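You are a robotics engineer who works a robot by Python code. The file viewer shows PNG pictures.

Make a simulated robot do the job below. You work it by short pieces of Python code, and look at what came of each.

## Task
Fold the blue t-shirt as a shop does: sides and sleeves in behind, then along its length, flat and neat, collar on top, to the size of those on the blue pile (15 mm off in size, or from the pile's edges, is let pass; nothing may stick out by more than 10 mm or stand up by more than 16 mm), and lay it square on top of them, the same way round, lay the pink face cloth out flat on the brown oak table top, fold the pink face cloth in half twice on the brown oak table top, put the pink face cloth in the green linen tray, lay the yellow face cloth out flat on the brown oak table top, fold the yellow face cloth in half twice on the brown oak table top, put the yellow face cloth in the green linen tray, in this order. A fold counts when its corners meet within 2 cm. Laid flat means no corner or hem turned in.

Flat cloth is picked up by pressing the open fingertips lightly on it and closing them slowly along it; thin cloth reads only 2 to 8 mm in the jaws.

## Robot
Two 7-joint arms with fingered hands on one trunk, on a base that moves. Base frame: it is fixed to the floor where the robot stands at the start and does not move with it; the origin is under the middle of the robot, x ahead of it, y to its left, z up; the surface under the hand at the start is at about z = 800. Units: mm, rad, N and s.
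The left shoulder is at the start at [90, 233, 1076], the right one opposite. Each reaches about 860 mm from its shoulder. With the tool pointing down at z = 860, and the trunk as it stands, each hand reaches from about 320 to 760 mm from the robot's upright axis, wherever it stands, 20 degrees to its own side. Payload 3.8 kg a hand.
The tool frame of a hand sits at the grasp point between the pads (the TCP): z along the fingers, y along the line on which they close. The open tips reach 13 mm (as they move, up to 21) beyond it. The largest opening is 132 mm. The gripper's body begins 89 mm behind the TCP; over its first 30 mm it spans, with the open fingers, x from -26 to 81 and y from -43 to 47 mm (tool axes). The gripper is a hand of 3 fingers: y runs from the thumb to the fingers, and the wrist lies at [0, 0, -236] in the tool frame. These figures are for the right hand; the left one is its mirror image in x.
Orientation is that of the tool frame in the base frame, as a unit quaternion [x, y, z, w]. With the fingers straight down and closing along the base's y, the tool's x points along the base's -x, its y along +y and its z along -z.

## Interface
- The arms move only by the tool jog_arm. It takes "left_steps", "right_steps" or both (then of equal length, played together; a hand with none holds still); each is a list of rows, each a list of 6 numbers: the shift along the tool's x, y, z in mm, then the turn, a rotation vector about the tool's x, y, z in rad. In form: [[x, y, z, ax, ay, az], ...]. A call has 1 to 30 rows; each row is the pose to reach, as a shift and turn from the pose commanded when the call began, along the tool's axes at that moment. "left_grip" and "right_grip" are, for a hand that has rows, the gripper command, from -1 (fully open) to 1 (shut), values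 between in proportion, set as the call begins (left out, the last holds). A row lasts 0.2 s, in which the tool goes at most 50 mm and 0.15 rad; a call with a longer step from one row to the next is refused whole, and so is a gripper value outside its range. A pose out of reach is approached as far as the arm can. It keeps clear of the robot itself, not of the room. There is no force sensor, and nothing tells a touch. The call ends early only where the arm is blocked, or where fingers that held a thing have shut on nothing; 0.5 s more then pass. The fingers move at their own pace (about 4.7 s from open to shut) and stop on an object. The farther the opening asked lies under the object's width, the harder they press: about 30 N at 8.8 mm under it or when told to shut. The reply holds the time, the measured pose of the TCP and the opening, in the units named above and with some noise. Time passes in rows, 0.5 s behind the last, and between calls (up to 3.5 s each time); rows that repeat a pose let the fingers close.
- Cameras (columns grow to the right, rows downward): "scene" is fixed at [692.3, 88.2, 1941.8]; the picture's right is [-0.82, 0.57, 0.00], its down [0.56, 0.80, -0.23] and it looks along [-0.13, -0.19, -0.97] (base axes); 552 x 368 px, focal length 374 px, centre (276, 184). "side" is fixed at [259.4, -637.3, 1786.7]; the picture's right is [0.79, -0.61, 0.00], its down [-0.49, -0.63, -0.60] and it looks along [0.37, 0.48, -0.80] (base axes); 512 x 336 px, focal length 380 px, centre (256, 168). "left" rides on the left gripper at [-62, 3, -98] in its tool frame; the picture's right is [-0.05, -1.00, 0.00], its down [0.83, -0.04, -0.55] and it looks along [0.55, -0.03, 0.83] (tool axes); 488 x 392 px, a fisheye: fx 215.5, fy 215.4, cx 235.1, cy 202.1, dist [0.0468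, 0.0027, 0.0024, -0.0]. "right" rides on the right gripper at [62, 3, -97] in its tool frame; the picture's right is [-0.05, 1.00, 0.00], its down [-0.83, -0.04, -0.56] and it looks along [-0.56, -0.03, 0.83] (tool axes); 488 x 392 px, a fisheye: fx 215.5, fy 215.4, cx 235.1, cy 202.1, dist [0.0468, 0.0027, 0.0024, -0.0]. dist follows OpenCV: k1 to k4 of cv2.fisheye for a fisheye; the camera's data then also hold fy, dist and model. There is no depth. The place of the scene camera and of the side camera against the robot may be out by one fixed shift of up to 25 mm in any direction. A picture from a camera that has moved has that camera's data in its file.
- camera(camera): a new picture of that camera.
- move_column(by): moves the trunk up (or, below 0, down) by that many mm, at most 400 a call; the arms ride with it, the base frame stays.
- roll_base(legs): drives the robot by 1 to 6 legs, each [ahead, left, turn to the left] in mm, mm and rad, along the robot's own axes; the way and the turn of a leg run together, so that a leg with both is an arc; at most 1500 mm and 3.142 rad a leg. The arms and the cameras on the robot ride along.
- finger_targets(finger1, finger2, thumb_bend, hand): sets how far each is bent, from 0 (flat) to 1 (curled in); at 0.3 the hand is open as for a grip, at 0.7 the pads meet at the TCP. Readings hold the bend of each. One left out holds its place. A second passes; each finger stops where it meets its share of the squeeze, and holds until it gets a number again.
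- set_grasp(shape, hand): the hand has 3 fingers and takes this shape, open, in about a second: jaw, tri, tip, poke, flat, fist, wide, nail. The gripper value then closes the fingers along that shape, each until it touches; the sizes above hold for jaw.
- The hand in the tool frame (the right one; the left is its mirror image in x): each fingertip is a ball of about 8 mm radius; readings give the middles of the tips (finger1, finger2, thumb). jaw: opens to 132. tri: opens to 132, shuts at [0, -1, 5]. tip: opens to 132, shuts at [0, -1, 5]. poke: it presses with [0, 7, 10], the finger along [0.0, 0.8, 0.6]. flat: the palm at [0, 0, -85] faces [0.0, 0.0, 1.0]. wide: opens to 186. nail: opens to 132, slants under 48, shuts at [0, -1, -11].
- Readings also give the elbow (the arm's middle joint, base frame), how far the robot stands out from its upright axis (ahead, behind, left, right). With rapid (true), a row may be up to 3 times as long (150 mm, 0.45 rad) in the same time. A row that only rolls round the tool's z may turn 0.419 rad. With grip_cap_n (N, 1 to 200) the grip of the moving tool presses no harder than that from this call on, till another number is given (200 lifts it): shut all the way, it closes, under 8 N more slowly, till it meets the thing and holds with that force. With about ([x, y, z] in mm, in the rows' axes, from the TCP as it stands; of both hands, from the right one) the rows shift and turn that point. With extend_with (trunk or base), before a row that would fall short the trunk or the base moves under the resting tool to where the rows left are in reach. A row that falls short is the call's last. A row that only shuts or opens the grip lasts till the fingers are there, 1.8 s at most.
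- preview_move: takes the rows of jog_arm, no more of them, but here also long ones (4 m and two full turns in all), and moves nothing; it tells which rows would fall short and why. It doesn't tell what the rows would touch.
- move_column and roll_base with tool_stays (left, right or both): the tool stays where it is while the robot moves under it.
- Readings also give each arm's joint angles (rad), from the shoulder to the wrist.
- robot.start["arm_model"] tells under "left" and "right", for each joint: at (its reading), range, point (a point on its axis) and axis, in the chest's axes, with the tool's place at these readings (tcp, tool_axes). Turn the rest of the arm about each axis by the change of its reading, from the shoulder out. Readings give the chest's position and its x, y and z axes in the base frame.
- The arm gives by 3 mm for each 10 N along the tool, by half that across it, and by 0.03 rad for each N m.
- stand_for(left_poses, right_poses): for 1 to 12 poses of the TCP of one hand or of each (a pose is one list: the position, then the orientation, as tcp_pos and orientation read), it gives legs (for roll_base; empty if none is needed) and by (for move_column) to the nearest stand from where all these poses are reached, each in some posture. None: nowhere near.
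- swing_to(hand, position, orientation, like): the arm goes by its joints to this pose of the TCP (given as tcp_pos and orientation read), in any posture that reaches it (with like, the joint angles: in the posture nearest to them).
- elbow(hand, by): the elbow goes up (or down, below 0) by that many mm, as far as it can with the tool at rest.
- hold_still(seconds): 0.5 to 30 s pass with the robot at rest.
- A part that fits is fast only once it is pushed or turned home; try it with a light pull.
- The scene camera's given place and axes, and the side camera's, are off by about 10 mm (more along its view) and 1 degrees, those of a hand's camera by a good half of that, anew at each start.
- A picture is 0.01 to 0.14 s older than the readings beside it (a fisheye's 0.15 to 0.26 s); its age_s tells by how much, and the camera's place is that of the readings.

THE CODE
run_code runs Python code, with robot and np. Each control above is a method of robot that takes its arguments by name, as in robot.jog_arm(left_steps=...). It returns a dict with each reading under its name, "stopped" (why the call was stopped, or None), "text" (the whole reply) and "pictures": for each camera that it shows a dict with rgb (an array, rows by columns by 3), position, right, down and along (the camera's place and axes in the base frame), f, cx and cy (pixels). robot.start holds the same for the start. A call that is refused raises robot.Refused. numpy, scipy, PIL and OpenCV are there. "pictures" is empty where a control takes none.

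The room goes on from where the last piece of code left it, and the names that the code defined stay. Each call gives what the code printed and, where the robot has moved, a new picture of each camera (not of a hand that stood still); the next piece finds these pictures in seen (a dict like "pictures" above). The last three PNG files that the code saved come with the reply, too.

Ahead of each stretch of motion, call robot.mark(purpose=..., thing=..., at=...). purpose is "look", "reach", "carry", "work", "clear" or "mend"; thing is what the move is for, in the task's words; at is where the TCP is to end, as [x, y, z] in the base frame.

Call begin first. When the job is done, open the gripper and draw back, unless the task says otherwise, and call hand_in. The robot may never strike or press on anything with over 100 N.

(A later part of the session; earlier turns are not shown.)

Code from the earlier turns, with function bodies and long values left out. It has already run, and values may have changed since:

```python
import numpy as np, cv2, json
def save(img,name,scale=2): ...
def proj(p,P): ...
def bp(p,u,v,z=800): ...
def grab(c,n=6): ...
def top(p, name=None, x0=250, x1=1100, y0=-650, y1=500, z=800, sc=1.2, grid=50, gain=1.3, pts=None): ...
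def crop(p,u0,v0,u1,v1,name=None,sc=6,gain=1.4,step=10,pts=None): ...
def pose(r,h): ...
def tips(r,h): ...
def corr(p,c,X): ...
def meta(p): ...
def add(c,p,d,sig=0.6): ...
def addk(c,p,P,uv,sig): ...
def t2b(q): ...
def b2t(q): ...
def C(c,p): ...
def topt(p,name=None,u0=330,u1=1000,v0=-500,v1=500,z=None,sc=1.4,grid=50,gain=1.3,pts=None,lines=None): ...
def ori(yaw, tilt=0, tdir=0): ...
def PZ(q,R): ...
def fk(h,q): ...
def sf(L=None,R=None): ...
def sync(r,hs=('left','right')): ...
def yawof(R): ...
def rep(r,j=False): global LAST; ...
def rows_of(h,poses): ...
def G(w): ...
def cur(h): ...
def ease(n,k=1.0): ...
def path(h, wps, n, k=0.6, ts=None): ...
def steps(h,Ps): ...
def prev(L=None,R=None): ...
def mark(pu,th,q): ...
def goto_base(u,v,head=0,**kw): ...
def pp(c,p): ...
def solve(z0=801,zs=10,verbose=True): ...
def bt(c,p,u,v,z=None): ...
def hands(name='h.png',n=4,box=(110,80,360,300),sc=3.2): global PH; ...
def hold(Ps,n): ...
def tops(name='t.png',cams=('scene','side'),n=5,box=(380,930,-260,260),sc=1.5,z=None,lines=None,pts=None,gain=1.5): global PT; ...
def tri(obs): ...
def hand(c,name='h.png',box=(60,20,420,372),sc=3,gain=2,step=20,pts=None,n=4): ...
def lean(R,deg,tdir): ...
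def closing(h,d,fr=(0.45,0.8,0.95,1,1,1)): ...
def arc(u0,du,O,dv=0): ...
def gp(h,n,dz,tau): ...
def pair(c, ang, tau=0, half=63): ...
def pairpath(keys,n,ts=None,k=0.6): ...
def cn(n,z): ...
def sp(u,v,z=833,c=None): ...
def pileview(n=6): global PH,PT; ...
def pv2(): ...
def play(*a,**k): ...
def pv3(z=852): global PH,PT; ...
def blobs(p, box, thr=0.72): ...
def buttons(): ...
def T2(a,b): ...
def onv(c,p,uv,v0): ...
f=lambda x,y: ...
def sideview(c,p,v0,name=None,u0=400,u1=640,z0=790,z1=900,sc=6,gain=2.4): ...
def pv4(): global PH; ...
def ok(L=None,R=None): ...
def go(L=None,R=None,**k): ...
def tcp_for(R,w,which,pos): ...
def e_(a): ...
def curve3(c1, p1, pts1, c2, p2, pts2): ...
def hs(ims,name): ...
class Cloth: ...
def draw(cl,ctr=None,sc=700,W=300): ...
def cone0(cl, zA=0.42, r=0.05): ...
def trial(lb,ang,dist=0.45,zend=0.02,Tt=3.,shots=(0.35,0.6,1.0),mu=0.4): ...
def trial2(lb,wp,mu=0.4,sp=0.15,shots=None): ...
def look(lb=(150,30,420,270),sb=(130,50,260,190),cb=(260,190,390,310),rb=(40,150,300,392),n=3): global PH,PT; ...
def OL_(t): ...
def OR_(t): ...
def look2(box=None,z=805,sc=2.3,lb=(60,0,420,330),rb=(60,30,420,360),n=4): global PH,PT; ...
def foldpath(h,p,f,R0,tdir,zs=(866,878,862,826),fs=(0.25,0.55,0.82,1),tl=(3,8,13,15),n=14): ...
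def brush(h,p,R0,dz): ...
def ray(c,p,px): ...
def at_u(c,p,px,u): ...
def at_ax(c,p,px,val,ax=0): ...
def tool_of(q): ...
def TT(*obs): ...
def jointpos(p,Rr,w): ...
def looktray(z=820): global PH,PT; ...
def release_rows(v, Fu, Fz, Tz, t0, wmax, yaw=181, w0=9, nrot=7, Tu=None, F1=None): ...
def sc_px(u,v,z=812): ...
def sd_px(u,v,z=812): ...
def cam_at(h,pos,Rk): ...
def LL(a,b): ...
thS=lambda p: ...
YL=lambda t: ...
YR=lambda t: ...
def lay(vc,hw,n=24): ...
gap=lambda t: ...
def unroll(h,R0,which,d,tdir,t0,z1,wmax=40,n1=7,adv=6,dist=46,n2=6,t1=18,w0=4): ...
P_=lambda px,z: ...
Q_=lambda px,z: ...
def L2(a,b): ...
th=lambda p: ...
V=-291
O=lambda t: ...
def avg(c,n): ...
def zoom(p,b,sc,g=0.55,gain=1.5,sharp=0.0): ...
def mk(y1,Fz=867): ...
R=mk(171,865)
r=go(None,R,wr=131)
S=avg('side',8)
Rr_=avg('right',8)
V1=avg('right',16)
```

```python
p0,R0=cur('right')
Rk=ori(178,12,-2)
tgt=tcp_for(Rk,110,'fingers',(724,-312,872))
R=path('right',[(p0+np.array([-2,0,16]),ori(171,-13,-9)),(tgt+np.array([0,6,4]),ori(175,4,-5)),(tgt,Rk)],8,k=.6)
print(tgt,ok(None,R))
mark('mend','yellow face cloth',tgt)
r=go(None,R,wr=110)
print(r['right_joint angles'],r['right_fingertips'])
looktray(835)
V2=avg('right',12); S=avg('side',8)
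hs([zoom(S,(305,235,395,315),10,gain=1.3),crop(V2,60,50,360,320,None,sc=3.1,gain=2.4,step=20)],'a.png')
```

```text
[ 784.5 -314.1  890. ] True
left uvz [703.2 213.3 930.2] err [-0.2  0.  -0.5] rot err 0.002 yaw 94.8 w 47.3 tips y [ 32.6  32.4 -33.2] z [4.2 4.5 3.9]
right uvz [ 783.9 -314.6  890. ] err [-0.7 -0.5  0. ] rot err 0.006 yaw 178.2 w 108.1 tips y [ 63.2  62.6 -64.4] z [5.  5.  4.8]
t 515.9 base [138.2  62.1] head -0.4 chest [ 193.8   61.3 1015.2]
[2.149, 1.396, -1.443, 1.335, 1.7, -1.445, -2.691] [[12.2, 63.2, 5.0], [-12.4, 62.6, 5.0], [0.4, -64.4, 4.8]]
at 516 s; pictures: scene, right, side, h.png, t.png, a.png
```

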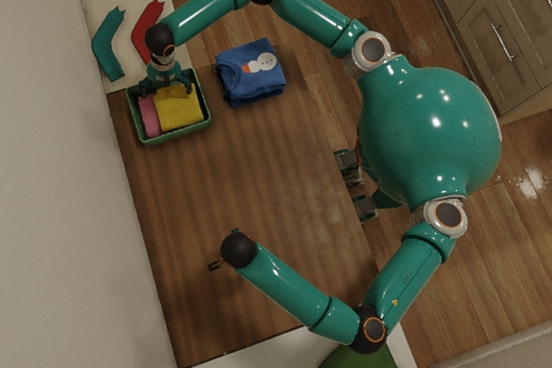

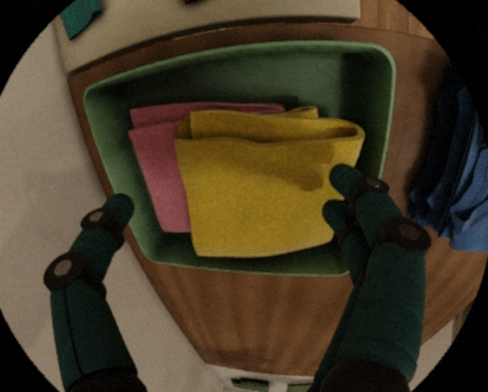

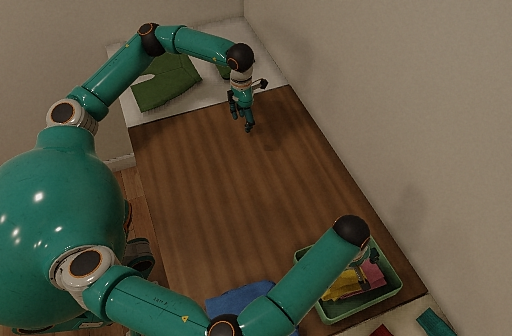

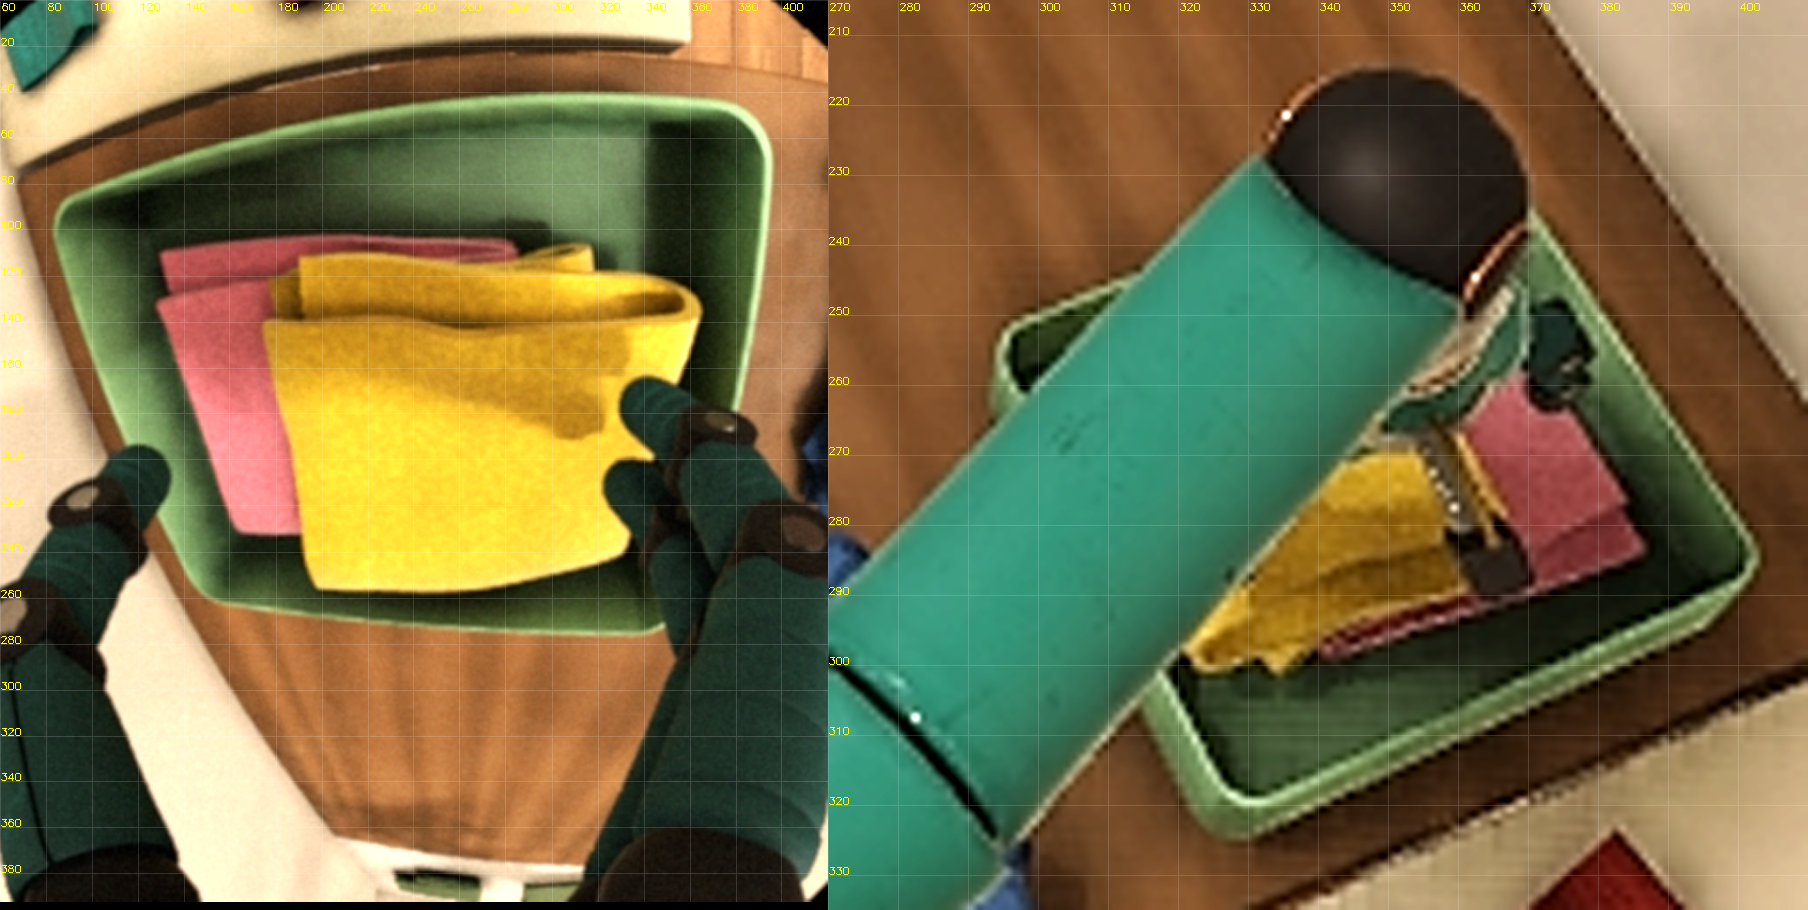

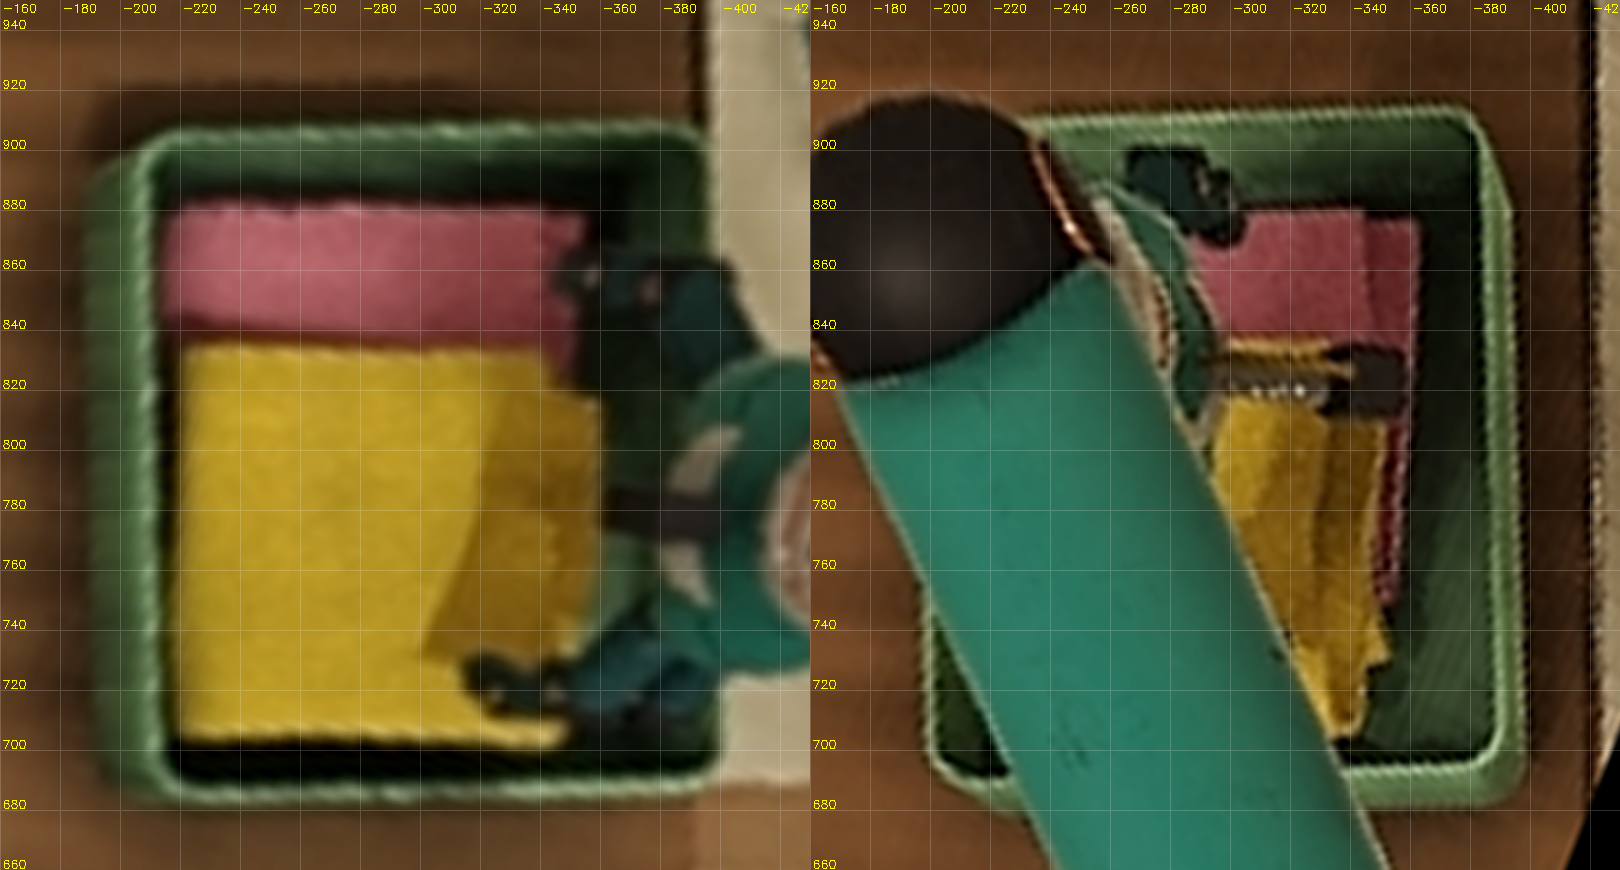

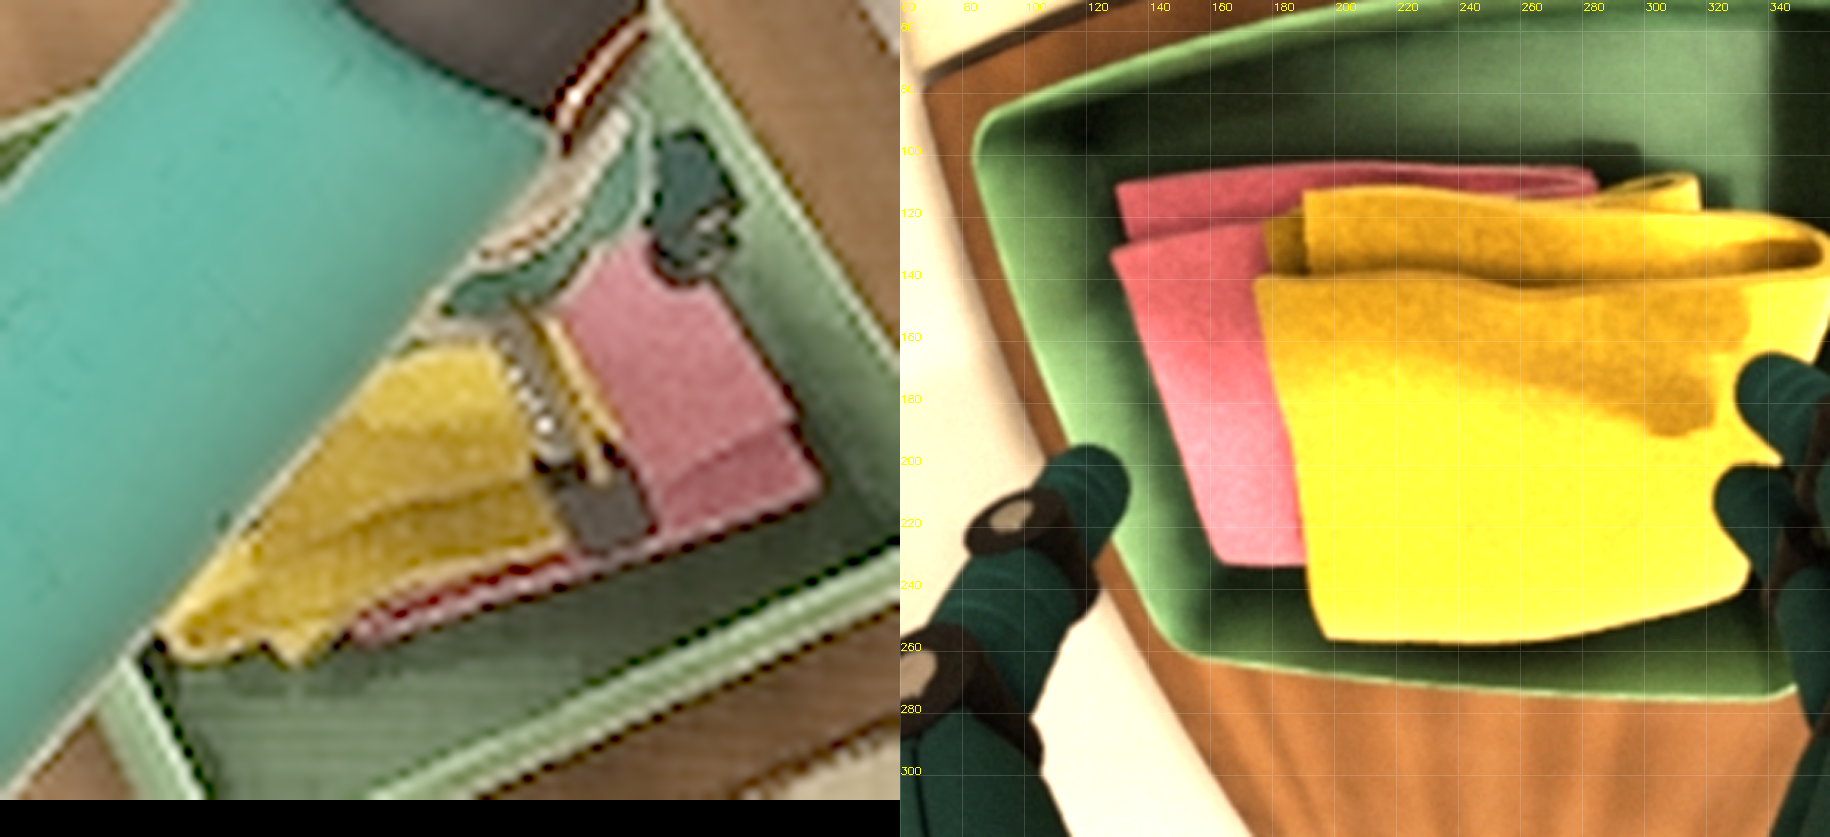

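```python
V2=avg('right',20)
hs([crop(V2,120,95,210,155,None,sc=11,gain=2.8,step=10),crop(V2,290,95,375,165,None,sc=9,gain=2.2,step=10)],'a.png')
def tv(*o):
    return b2t(tri([('right',p,px) for p,px in o]))
for n,a,b in(('C',(85,104),(177,122)),('D',(97,92),(185,119)),('A',(104.3,75.5),(190,111.5)),('B',(86.7,131),(174.3,140.3)),('spine',(176,290),(197.5,256)),('pinkA',(12,117),(130,109.5)),('pinkB',(16.5,150.5),(128,132.5)),('tube',(347,60),(364,133)),('lowtube',(278,39),(316,107))):
    print(n,tv((V1,a),(V2,b)).round(1))
print(b2t(V2['position']))
```

```text
C [ 832.3 -348.5  836. ]
D [ 823.6 -351.   839.8]
A [ 817.7 -356.2  842. ]
B [ 832.7 -337.3  845.1]
spine [ 840.5 -210.5  838.6]
pinkA [ 880.1 -362.3  825.4]
pinkB [ 878.  -345.2  837.6]
tube [ 703.1 -340.7  844. ]
lowtube [ 733.6 -353.9  827.4]
[ 757.4 -376.4  984.2]
at 516 s; pictures: a.png
```

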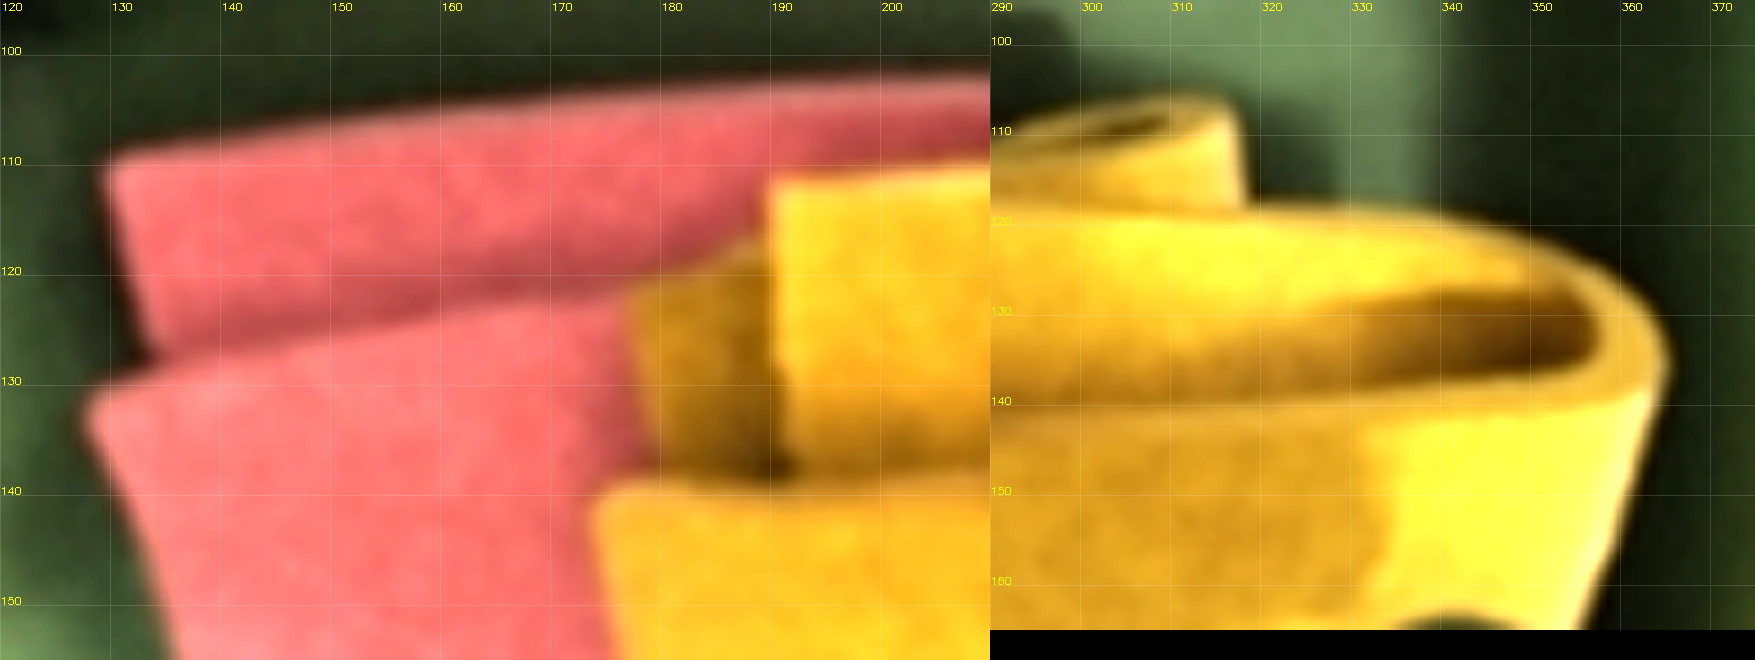

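```python
import linecache
ks=sorted([k for k in linecache.cache if k.startswith('code')],key=lambda k:int(k[4:]))
print(ks[-30:])
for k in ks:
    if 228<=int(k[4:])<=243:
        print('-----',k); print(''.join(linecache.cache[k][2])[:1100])
for n,p,z in(('C',(177,122),828),('D',(185,119),832),('A',(190,111.5),837),('B',(174,140),842),('pinkB',(128,132),823),('pinkA',(129.5,109.5),817)):
    print(n,bt('right',V2,*p,z).round(1))
```

```text
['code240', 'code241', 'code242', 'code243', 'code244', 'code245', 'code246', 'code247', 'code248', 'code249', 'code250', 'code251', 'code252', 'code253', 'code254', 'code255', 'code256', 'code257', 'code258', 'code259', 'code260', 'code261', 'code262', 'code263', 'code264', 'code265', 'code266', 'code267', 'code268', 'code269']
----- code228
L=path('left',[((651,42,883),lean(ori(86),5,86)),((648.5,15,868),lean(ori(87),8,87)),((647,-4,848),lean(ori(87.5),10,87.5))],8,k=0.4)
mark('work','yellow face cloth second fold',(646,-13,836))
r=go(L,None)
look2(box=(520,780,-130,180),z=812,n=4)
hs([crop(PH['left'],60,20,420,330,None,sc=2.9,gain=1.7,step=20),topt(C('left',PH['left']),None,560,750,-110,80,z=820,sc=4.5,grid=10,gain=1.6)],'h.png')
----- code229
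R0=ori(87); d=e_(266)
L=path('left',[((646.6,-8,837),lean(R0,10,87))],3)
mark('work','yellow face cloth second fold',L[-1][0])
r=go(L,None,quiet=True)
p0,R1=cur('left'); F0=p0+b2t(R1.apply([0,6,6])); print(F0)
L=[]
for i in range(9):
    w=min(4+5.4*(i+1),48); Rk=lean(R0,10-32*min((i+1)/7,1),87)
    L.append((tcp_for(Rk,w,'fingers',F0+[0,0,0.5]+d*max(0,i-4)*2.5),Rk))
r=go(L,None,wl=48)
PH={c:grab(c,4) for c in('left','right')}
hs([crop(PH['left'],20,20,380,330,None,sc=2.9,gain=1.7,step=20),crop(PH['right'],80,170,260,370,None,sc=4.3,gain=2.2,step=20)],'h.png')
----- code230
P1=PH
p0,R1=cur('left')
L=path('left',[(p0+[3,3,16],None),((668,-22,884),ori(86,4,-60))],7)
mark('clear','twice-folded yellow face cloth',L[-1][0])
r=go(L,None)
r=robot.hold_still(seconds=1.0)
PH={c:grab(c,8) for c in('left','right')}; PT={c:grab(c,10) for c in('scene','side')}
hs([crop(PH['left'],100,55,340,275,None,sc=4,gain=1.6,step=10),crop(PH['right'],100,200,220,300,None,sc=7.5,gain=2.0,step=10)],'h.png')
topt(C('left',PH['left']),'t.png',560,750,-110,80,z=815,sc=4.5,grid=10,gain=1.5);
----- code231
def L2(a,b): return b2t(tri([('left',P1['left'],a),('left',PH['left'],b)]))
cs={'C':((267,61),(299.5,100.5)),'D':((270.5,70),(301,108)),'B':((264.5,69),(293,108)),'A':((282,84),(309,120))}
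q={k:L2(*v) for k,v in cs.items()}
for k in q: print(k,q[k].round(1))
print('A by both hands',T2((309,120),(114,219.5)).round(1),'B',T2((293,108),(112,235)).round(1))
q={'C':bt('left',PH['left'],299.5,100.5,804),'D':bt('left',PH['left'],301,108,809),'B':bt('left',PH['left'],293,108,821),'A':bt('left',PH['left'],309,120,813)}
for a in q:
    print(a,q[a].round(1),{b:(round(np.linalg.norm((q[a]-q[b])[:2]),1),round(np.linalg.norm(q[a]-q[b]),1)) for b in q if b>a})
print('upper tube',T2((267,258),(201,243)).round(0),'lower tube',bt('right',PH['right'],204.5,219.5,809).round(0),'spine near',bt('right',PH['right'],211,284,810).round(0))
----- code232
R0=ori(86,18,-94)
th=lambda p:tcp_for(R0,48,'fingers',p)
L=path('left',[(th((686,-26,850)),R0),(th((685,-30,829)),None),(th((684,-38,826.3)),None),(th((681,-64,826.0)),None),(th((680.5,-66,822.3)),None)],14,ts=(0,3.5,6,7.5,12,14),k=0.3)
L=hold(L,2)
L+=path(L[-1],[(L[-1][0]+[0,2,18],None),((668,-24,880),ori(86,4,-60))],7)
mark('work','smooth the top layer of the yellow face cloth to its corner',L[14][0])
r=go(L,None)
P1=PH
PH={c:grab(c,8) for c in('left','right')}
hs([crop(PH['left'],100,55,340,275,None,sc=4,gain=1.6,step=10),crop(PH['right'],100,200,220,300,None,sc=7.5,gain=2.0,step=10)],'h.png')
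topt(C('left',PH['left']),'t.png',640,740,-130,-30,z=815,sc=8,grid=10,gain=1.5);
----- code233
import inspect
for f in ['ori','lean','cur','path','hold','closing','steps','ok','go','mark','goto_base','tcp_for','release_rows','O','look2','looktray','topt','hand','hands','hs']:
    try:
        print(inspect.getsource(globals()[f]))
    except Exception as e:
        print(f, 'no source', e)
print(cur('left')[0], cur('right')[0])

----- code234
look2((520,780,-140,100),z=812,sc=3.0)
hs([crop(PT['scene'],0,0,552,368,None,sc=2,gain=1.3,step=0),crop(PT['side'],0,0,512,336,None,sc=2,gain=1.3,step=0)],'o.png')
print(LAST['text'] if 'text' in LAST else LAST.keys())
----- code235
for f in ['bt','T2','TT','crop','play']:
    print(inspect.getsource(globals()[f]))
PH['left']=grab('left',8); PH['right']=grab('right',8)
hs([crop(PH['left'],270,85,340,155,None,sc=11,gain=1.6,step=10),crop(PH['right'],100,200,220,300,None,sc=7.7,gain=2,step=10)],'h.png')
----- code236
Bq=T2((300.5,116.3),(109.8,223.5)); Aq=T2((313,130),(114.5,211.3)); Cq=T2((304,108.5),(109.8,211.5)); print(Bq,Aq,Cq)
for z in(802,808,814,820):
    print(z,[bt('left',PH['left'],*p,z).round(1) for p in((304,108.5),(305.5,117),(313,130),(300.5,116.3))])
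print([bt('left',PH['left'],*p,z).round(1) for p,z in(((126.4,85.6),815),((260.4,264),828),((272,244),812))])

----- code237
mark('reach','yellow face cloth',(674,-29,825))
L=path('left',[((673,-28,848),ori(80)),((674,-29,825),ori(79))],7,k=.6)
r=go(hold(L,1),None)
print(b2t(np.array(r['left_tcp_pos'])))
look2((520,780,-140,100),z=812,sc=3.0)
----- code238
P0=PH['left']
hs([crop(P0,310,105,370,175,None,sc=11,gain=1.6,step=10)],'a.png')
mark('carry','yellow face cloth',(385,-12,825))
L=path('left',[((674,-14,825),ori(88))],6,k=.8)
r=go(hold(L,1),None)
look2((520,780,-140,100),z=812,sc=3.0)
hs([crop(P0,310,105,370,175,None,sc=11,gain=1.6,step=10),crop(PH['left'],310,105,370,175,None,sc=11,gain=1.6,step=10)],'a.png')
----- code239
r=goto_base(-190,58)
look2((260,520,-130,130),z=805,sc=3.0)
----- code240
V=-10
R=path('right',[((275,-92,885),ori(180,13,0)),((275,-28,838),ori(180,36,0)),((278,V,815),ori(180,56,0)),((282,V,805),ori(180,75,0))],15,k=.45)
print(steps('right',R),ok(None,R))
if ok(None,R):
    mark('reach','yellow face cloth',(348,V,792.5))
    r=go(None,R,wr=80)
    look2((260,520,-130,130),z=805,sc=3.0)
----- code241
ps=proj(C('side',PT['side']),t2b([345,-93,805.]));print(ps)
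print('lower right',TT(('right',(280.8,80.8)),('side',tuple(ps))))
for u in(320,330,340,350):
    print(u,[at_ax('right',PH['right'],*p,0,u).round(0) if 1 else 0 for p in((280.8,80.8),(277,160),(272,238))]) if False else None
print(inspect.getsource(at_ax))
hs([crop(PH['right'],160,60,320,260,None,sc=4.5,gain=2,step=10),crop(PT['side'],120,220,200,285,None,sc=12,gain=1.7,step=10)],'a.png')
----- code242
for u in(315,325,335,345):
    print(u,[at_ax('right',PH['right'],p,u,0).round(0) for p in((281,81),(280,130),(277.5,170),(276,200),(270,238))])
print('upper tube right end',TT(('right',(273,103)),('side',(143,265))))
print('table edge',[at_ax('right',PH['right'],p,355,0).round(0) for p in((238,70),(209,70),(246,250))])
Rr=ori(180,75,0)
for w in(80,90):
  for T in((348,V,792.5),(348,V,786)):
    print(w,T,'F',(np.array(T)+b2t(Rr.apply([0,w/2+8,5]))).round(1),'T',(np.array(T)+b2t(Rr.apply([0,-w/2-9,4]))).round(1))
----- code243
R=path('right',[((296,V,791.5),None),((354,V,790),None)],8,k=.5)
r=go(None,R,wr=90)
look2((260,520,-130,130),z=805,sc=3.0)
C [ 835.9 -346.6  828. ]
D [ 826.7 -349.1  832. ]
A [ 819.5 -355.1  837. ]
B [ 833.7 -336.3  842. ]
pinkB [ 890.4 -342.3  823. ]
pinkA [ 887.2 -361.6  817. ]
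at 516 s; pictures: none, as the robot has not moved
```

```python
RB=lean(lean(ori(90),20,-90),8,0); WB=100
def f1(p,R=None,w=None):
    R=RB if R is None else R; w=WB if w is None else w
    return np.array(p,float)-b2t(R.apply([12.2,w/2+8,5.]))
R=path('right',[(f1((808,-262,872)),RB),(f1((814,-264,853)),RB),(f1((814,-278,849.5)),RB)],18,k=.5,ts=(0,13,16,18))
print(steps('right',R),R[-1][0])
for p,q in R[::2]:
    print([(p+b2t(q.apply(o))).round(0) for o in([12,58,5],[-12,58,5],[0,-59,4])])
print(ok(None,R+[(f1((812,-325,848)),RB),(f1((858,-260,832)),RB),(f1((858,-325,830)),RB)]))
```

```text
(np.float64(8.63572831724048), 0.1782845567892638) [ 822.7 -330.8  875.5]
[array([ 730., -321.,  873.]), array([ 732., -297.,  873.]), array([ 844., -320.,  900.])]
[array([ 733., -312.,  874.]), array([ 739., -289.,  874.]), array([ 846., -328.,  903.])]
[array([ 740., -300.,  875.]), array([ 751., -279.,  875.]), array([ 846., -340.,  907.])]
[array([ 754., -286.,  874.]), array([ 770., -268.,  875.]), array([ 842., -354.,  911.])]
[array([ 774., -272.,  873.]), array([ 796., -261.,  875.]), array([ 833., -366.,  913.])]
[array([ 799., -263.,  872.]), array([ 822., -260.,  875.]), array([ 820., -371.,  914.])]
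[array([ 812., -263.,  864.]), array([ 836., -263.,  868.]), array([ 818., -372.,  907.])]
[array([ 814., -265.,  852.]), array([ 838., -265.,  856.]), array([ 820., -374.,  895.])]
[array([ 814., -273.,  850.]), array([ 838., -273.,  853.]), array([ 820., -383.,  892.])]
step right (np.float64(81.2219182240853), 0.1782845567892638)
True
at 516 s; pictures: scene, side
```

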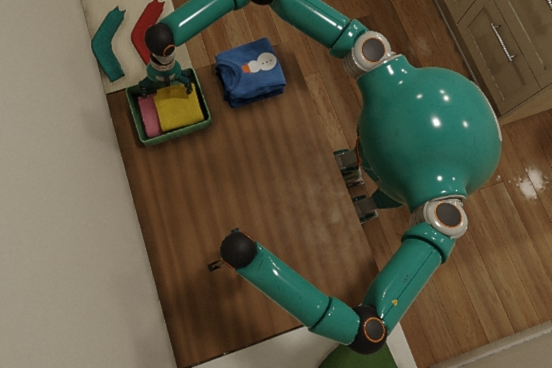

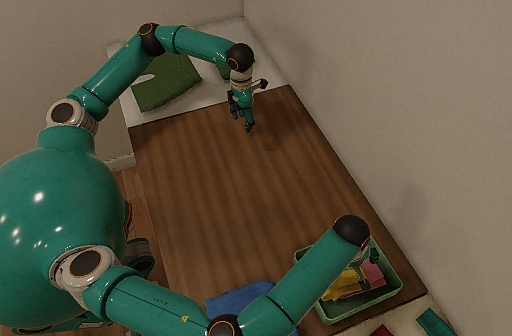

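```python
R=path('right',[(f1((808,-260,872)),RB),(f1((814,-262,854)),RB)],19,k=.45,ts=(0,14,17))
print(steps('right',R))
mark('mend','yellow face cloth corners',f1((812,-322,848)))
r=go(None,R,wr=WB)
print(r['right_joint angles'],r['right_fingertips'])
V3=avg('right',12); S=avg('side',6)
hs([zoom(S,(305,235,395,315),8,gain=1.3),crop(V3,60,50,400,340,None,sc=3.1,gain=2.4,step=20)],'a.png')
```

```text
(np.float64(4.846263863568174), 0.14395251014221006)
left uvz [703.2 213.1 930.2] err [-0.2 -0.2 -0.5] rot err 0.003 yaw 94.8 w 47.3 tips y [ 32.6  32.4 -33.2] z [4.2 4.5 3.9]
right uvz [ 822.  -314.8  879.2] err [-0.7  0.  -0.8] rot err 0.004 yaw 87.0 w 98.6 tips y [ 57.6  57.8 -58.8] z [4.7 6.  4.1]
t 520.2 base [138.2  62.1] head -0.4 chest [ 193.9   61.3 1015. ]
[2.225, 1.115, -1.592, 1.1, 1.471, -1.585, -1.101] [[12.8, 57.6, 4.7], [-12.5, 57.8, 6.0], [0.2, -58.8, 4.1]]
at 520 s; pictures: scene, right, side, a.png
```

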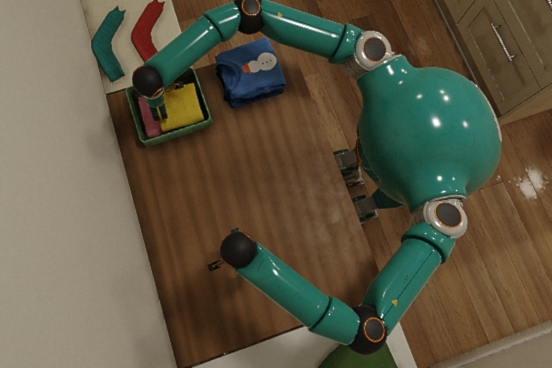

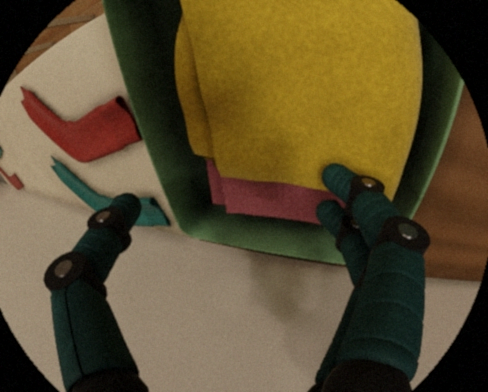

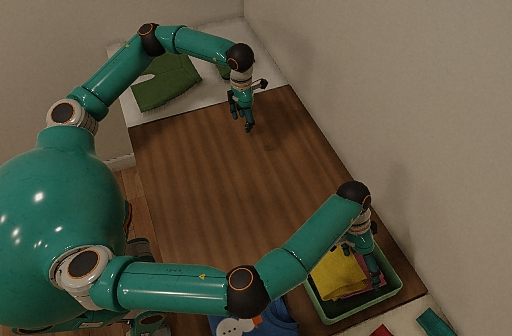

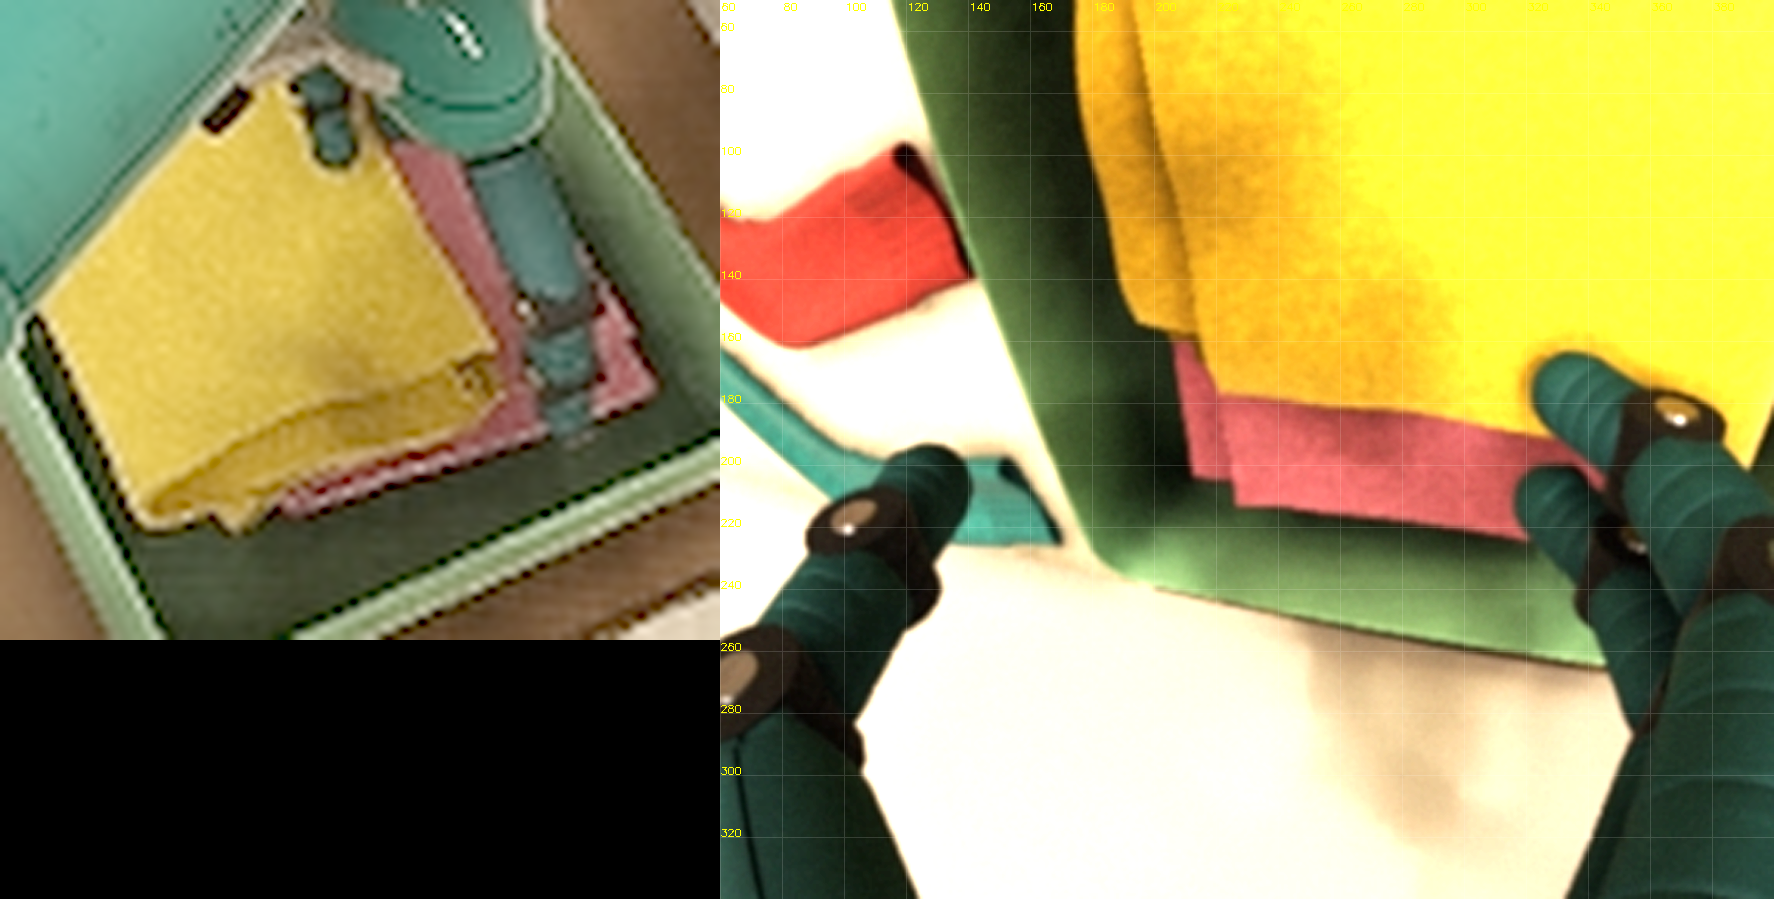

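```python
V3=avg('right',20)
hs([zoom(V3,(180,135,250,225),10,gain=1.6)],'a.png')
print(b2t(V3['position']))
for n,a,b in(('A',(190,111.5),(194,154)),('B',(174,140),(220,176.5)),('pinkA',(129.5,109.5),(212.5,204)),('pinkB',(128,132),(226.5,213))):
    print(n,tv((V2,a),(V3,b)).round(1))
```

```text
[ 746.9 -278.9  959.7]
A [ 817.2 -355.8  839.6]
B [ 832.4 -336.8  842.6]
pinkA [ 883.7 -362.1  820. ]
pinkB [ 883.8 -344.1  828.9]
at 520 s; pictures: a.png
```

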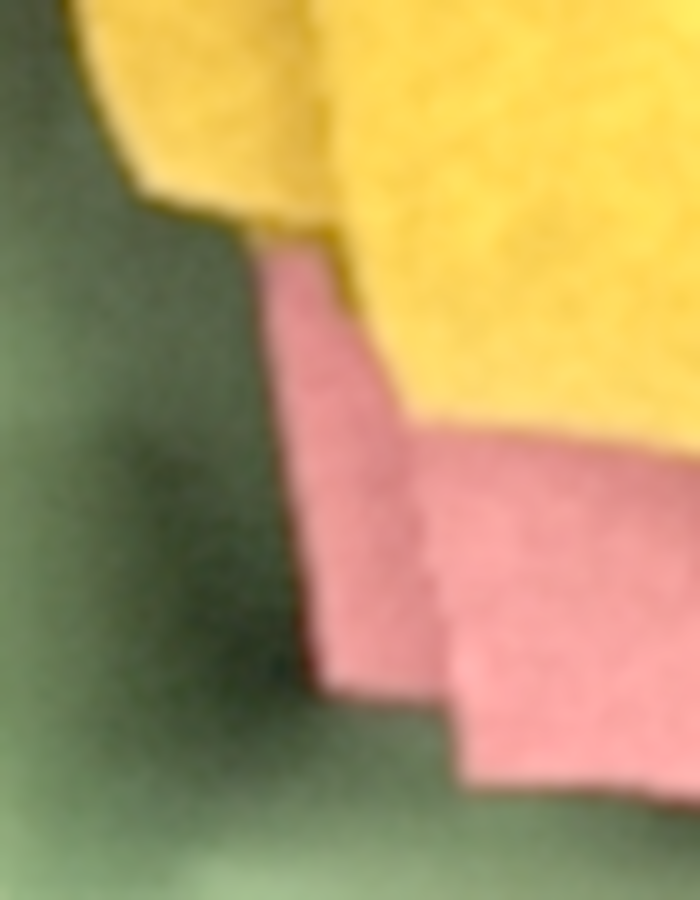

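```python
def corners(P,zs,box=(150,110,330,240),name='a.png',sc=7):
    crop(P,*box,name,sc=sc,gain=2.0,step=10)
def refine(P,q,half=5):
    g=P['f32'][...,0].astype(np.float32); c=np.array([[q]],np.float32)-0.5
    return cv2.cornerSubPix(g,c,(half,half),(-1,-1),(3,40,0.01))[0,0]+0.5
K={'A':(817.2,-355.8,839.6),'B':(832.4,-336.8,842.6),'pA':(883.7,-362.1,820),'pB':(883.8,-344.1,828.9)}
def show(sc=7):
    global VV
    VV=avg('right',10); px={k:proj(C('right',VV),t2b(np.array(v))) for k,v in K.items()}
    c=np.mean(list(px.values()),0); b=(int(c[0]-45),int(c[1]-65),int(c[0]+145),int(c[1]+55))
    crop(VV,*b,'a.png',sc=sc,gain=1.9,step=10,pts=list(px.values())); print({k:v.round(1) for k,v in px.items()})
R=path('right',[(f1((813,-268,851.5)),RB),(f1((811,-282,850.3)),RB)],5,k=.6)
r=go(None,R); show()
```

```text
left uvz [702.9 213.1 930. ] err [-0.5 -0.1 -0.7] rot err 0.002 yaw 94.8 w 47.3 tips y [ 32.6  32.4 -33.2] z [4.2 4.5 3.9]
right uvz [ 819.2 -334.9  876.3] err [-0.5 -0.1  0. ] rot err 0.004 yaw 87.0 w 98.8 tips y [ 57.6  57.8 -58.8] z [4.7 6.  4.1]
t 521.5 base [138.3  62.2] head -0.4 chest [ 193.9   61.3 1015. ]
{'A': array([219.2, 163.4]), 'B': array([246.6, 187.2]), 'pA': array([231.3, 212.7]), 'pB': array([247. , 222.7])}
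at 522 s; pictures: scene, right, side, a.png
```

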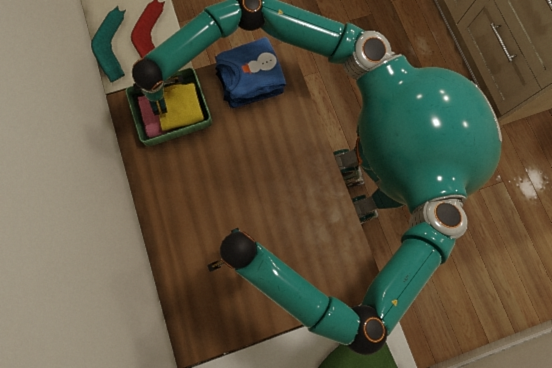

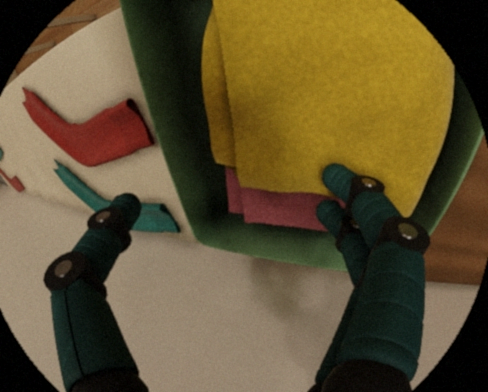

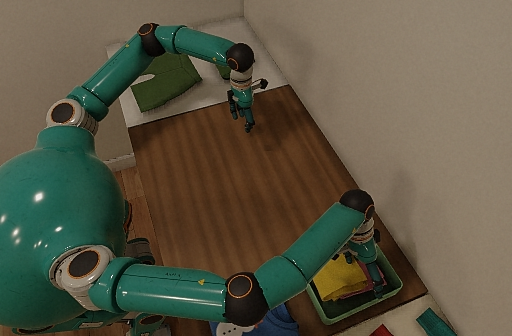

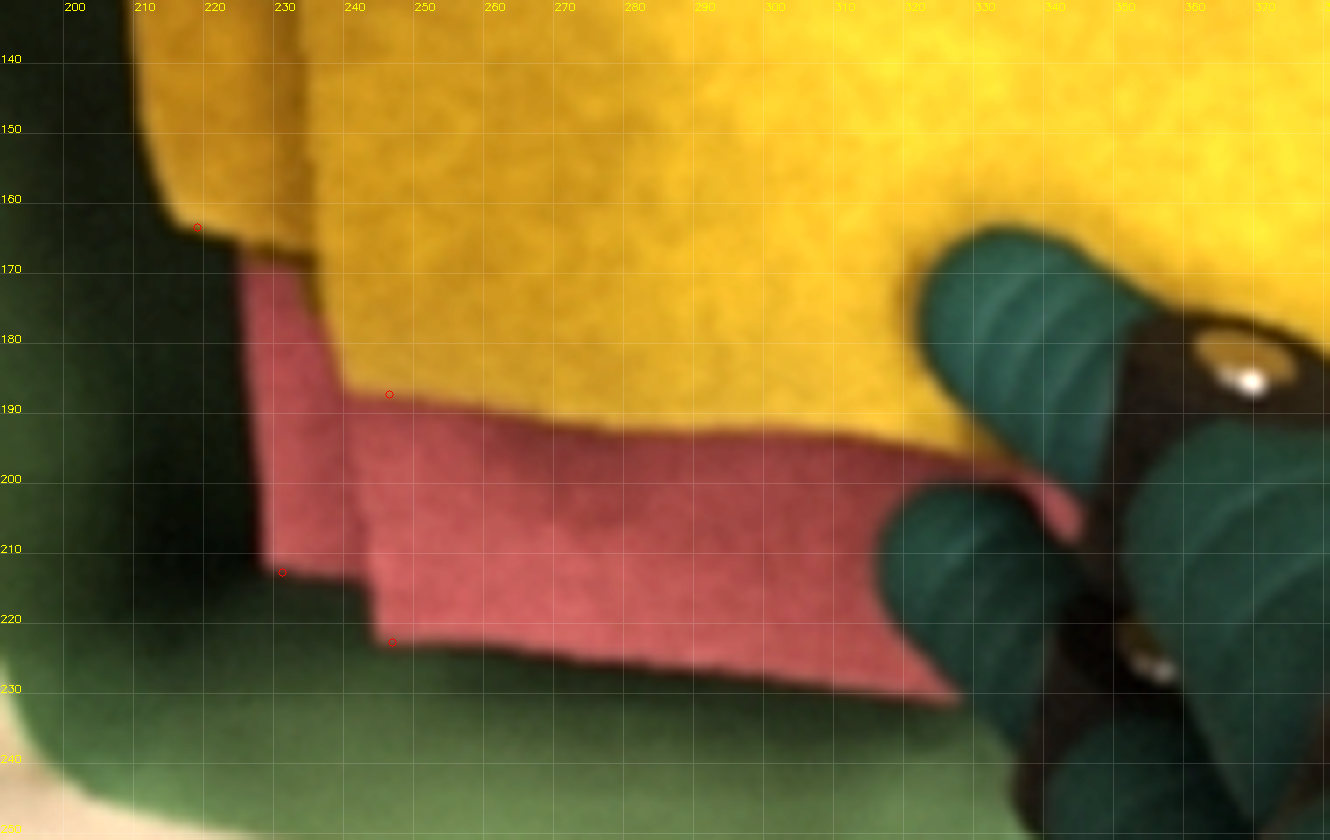

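```python
R=path('right',[(f1((808,-295,848.8)),RB),(f1((803,-312,848)),RB)],6,k=.6)
r=go(None,R); show()
S=avg('side',6); hs([zoom(S,(305,235,395,315),10,gain=1.3)],'t.png')
```

```text
left uvz [702.8 213.  930.1] err [-0.5 -0.3 -0.6] rot err 0.002 yaw 94.8 w 47.3 tips y [ 32.6  32.4 -33.2] z [4.2 4.5 3.9]
right uvz [ 811.2 -365.1  874. ] err [-0.5 -0.4  0. ] rot err 0.004 yaw 87.0 w 98.8 tips y [ 57.6  57.8 -58.8] z [4.7 6.  4.1]
t 523.0 base [138.2  62.1] head -0.4 chest [ 193.9   61.3 1015. ]
{'A': array([262.6, 179.7]), 'B': array([289.9, 204.4]), 'pA': array([262.2, 225.4]), 'pB': array([279.6, 236.2])}
at 523 s; pictures: scene, right, side, a.png, t.png
```

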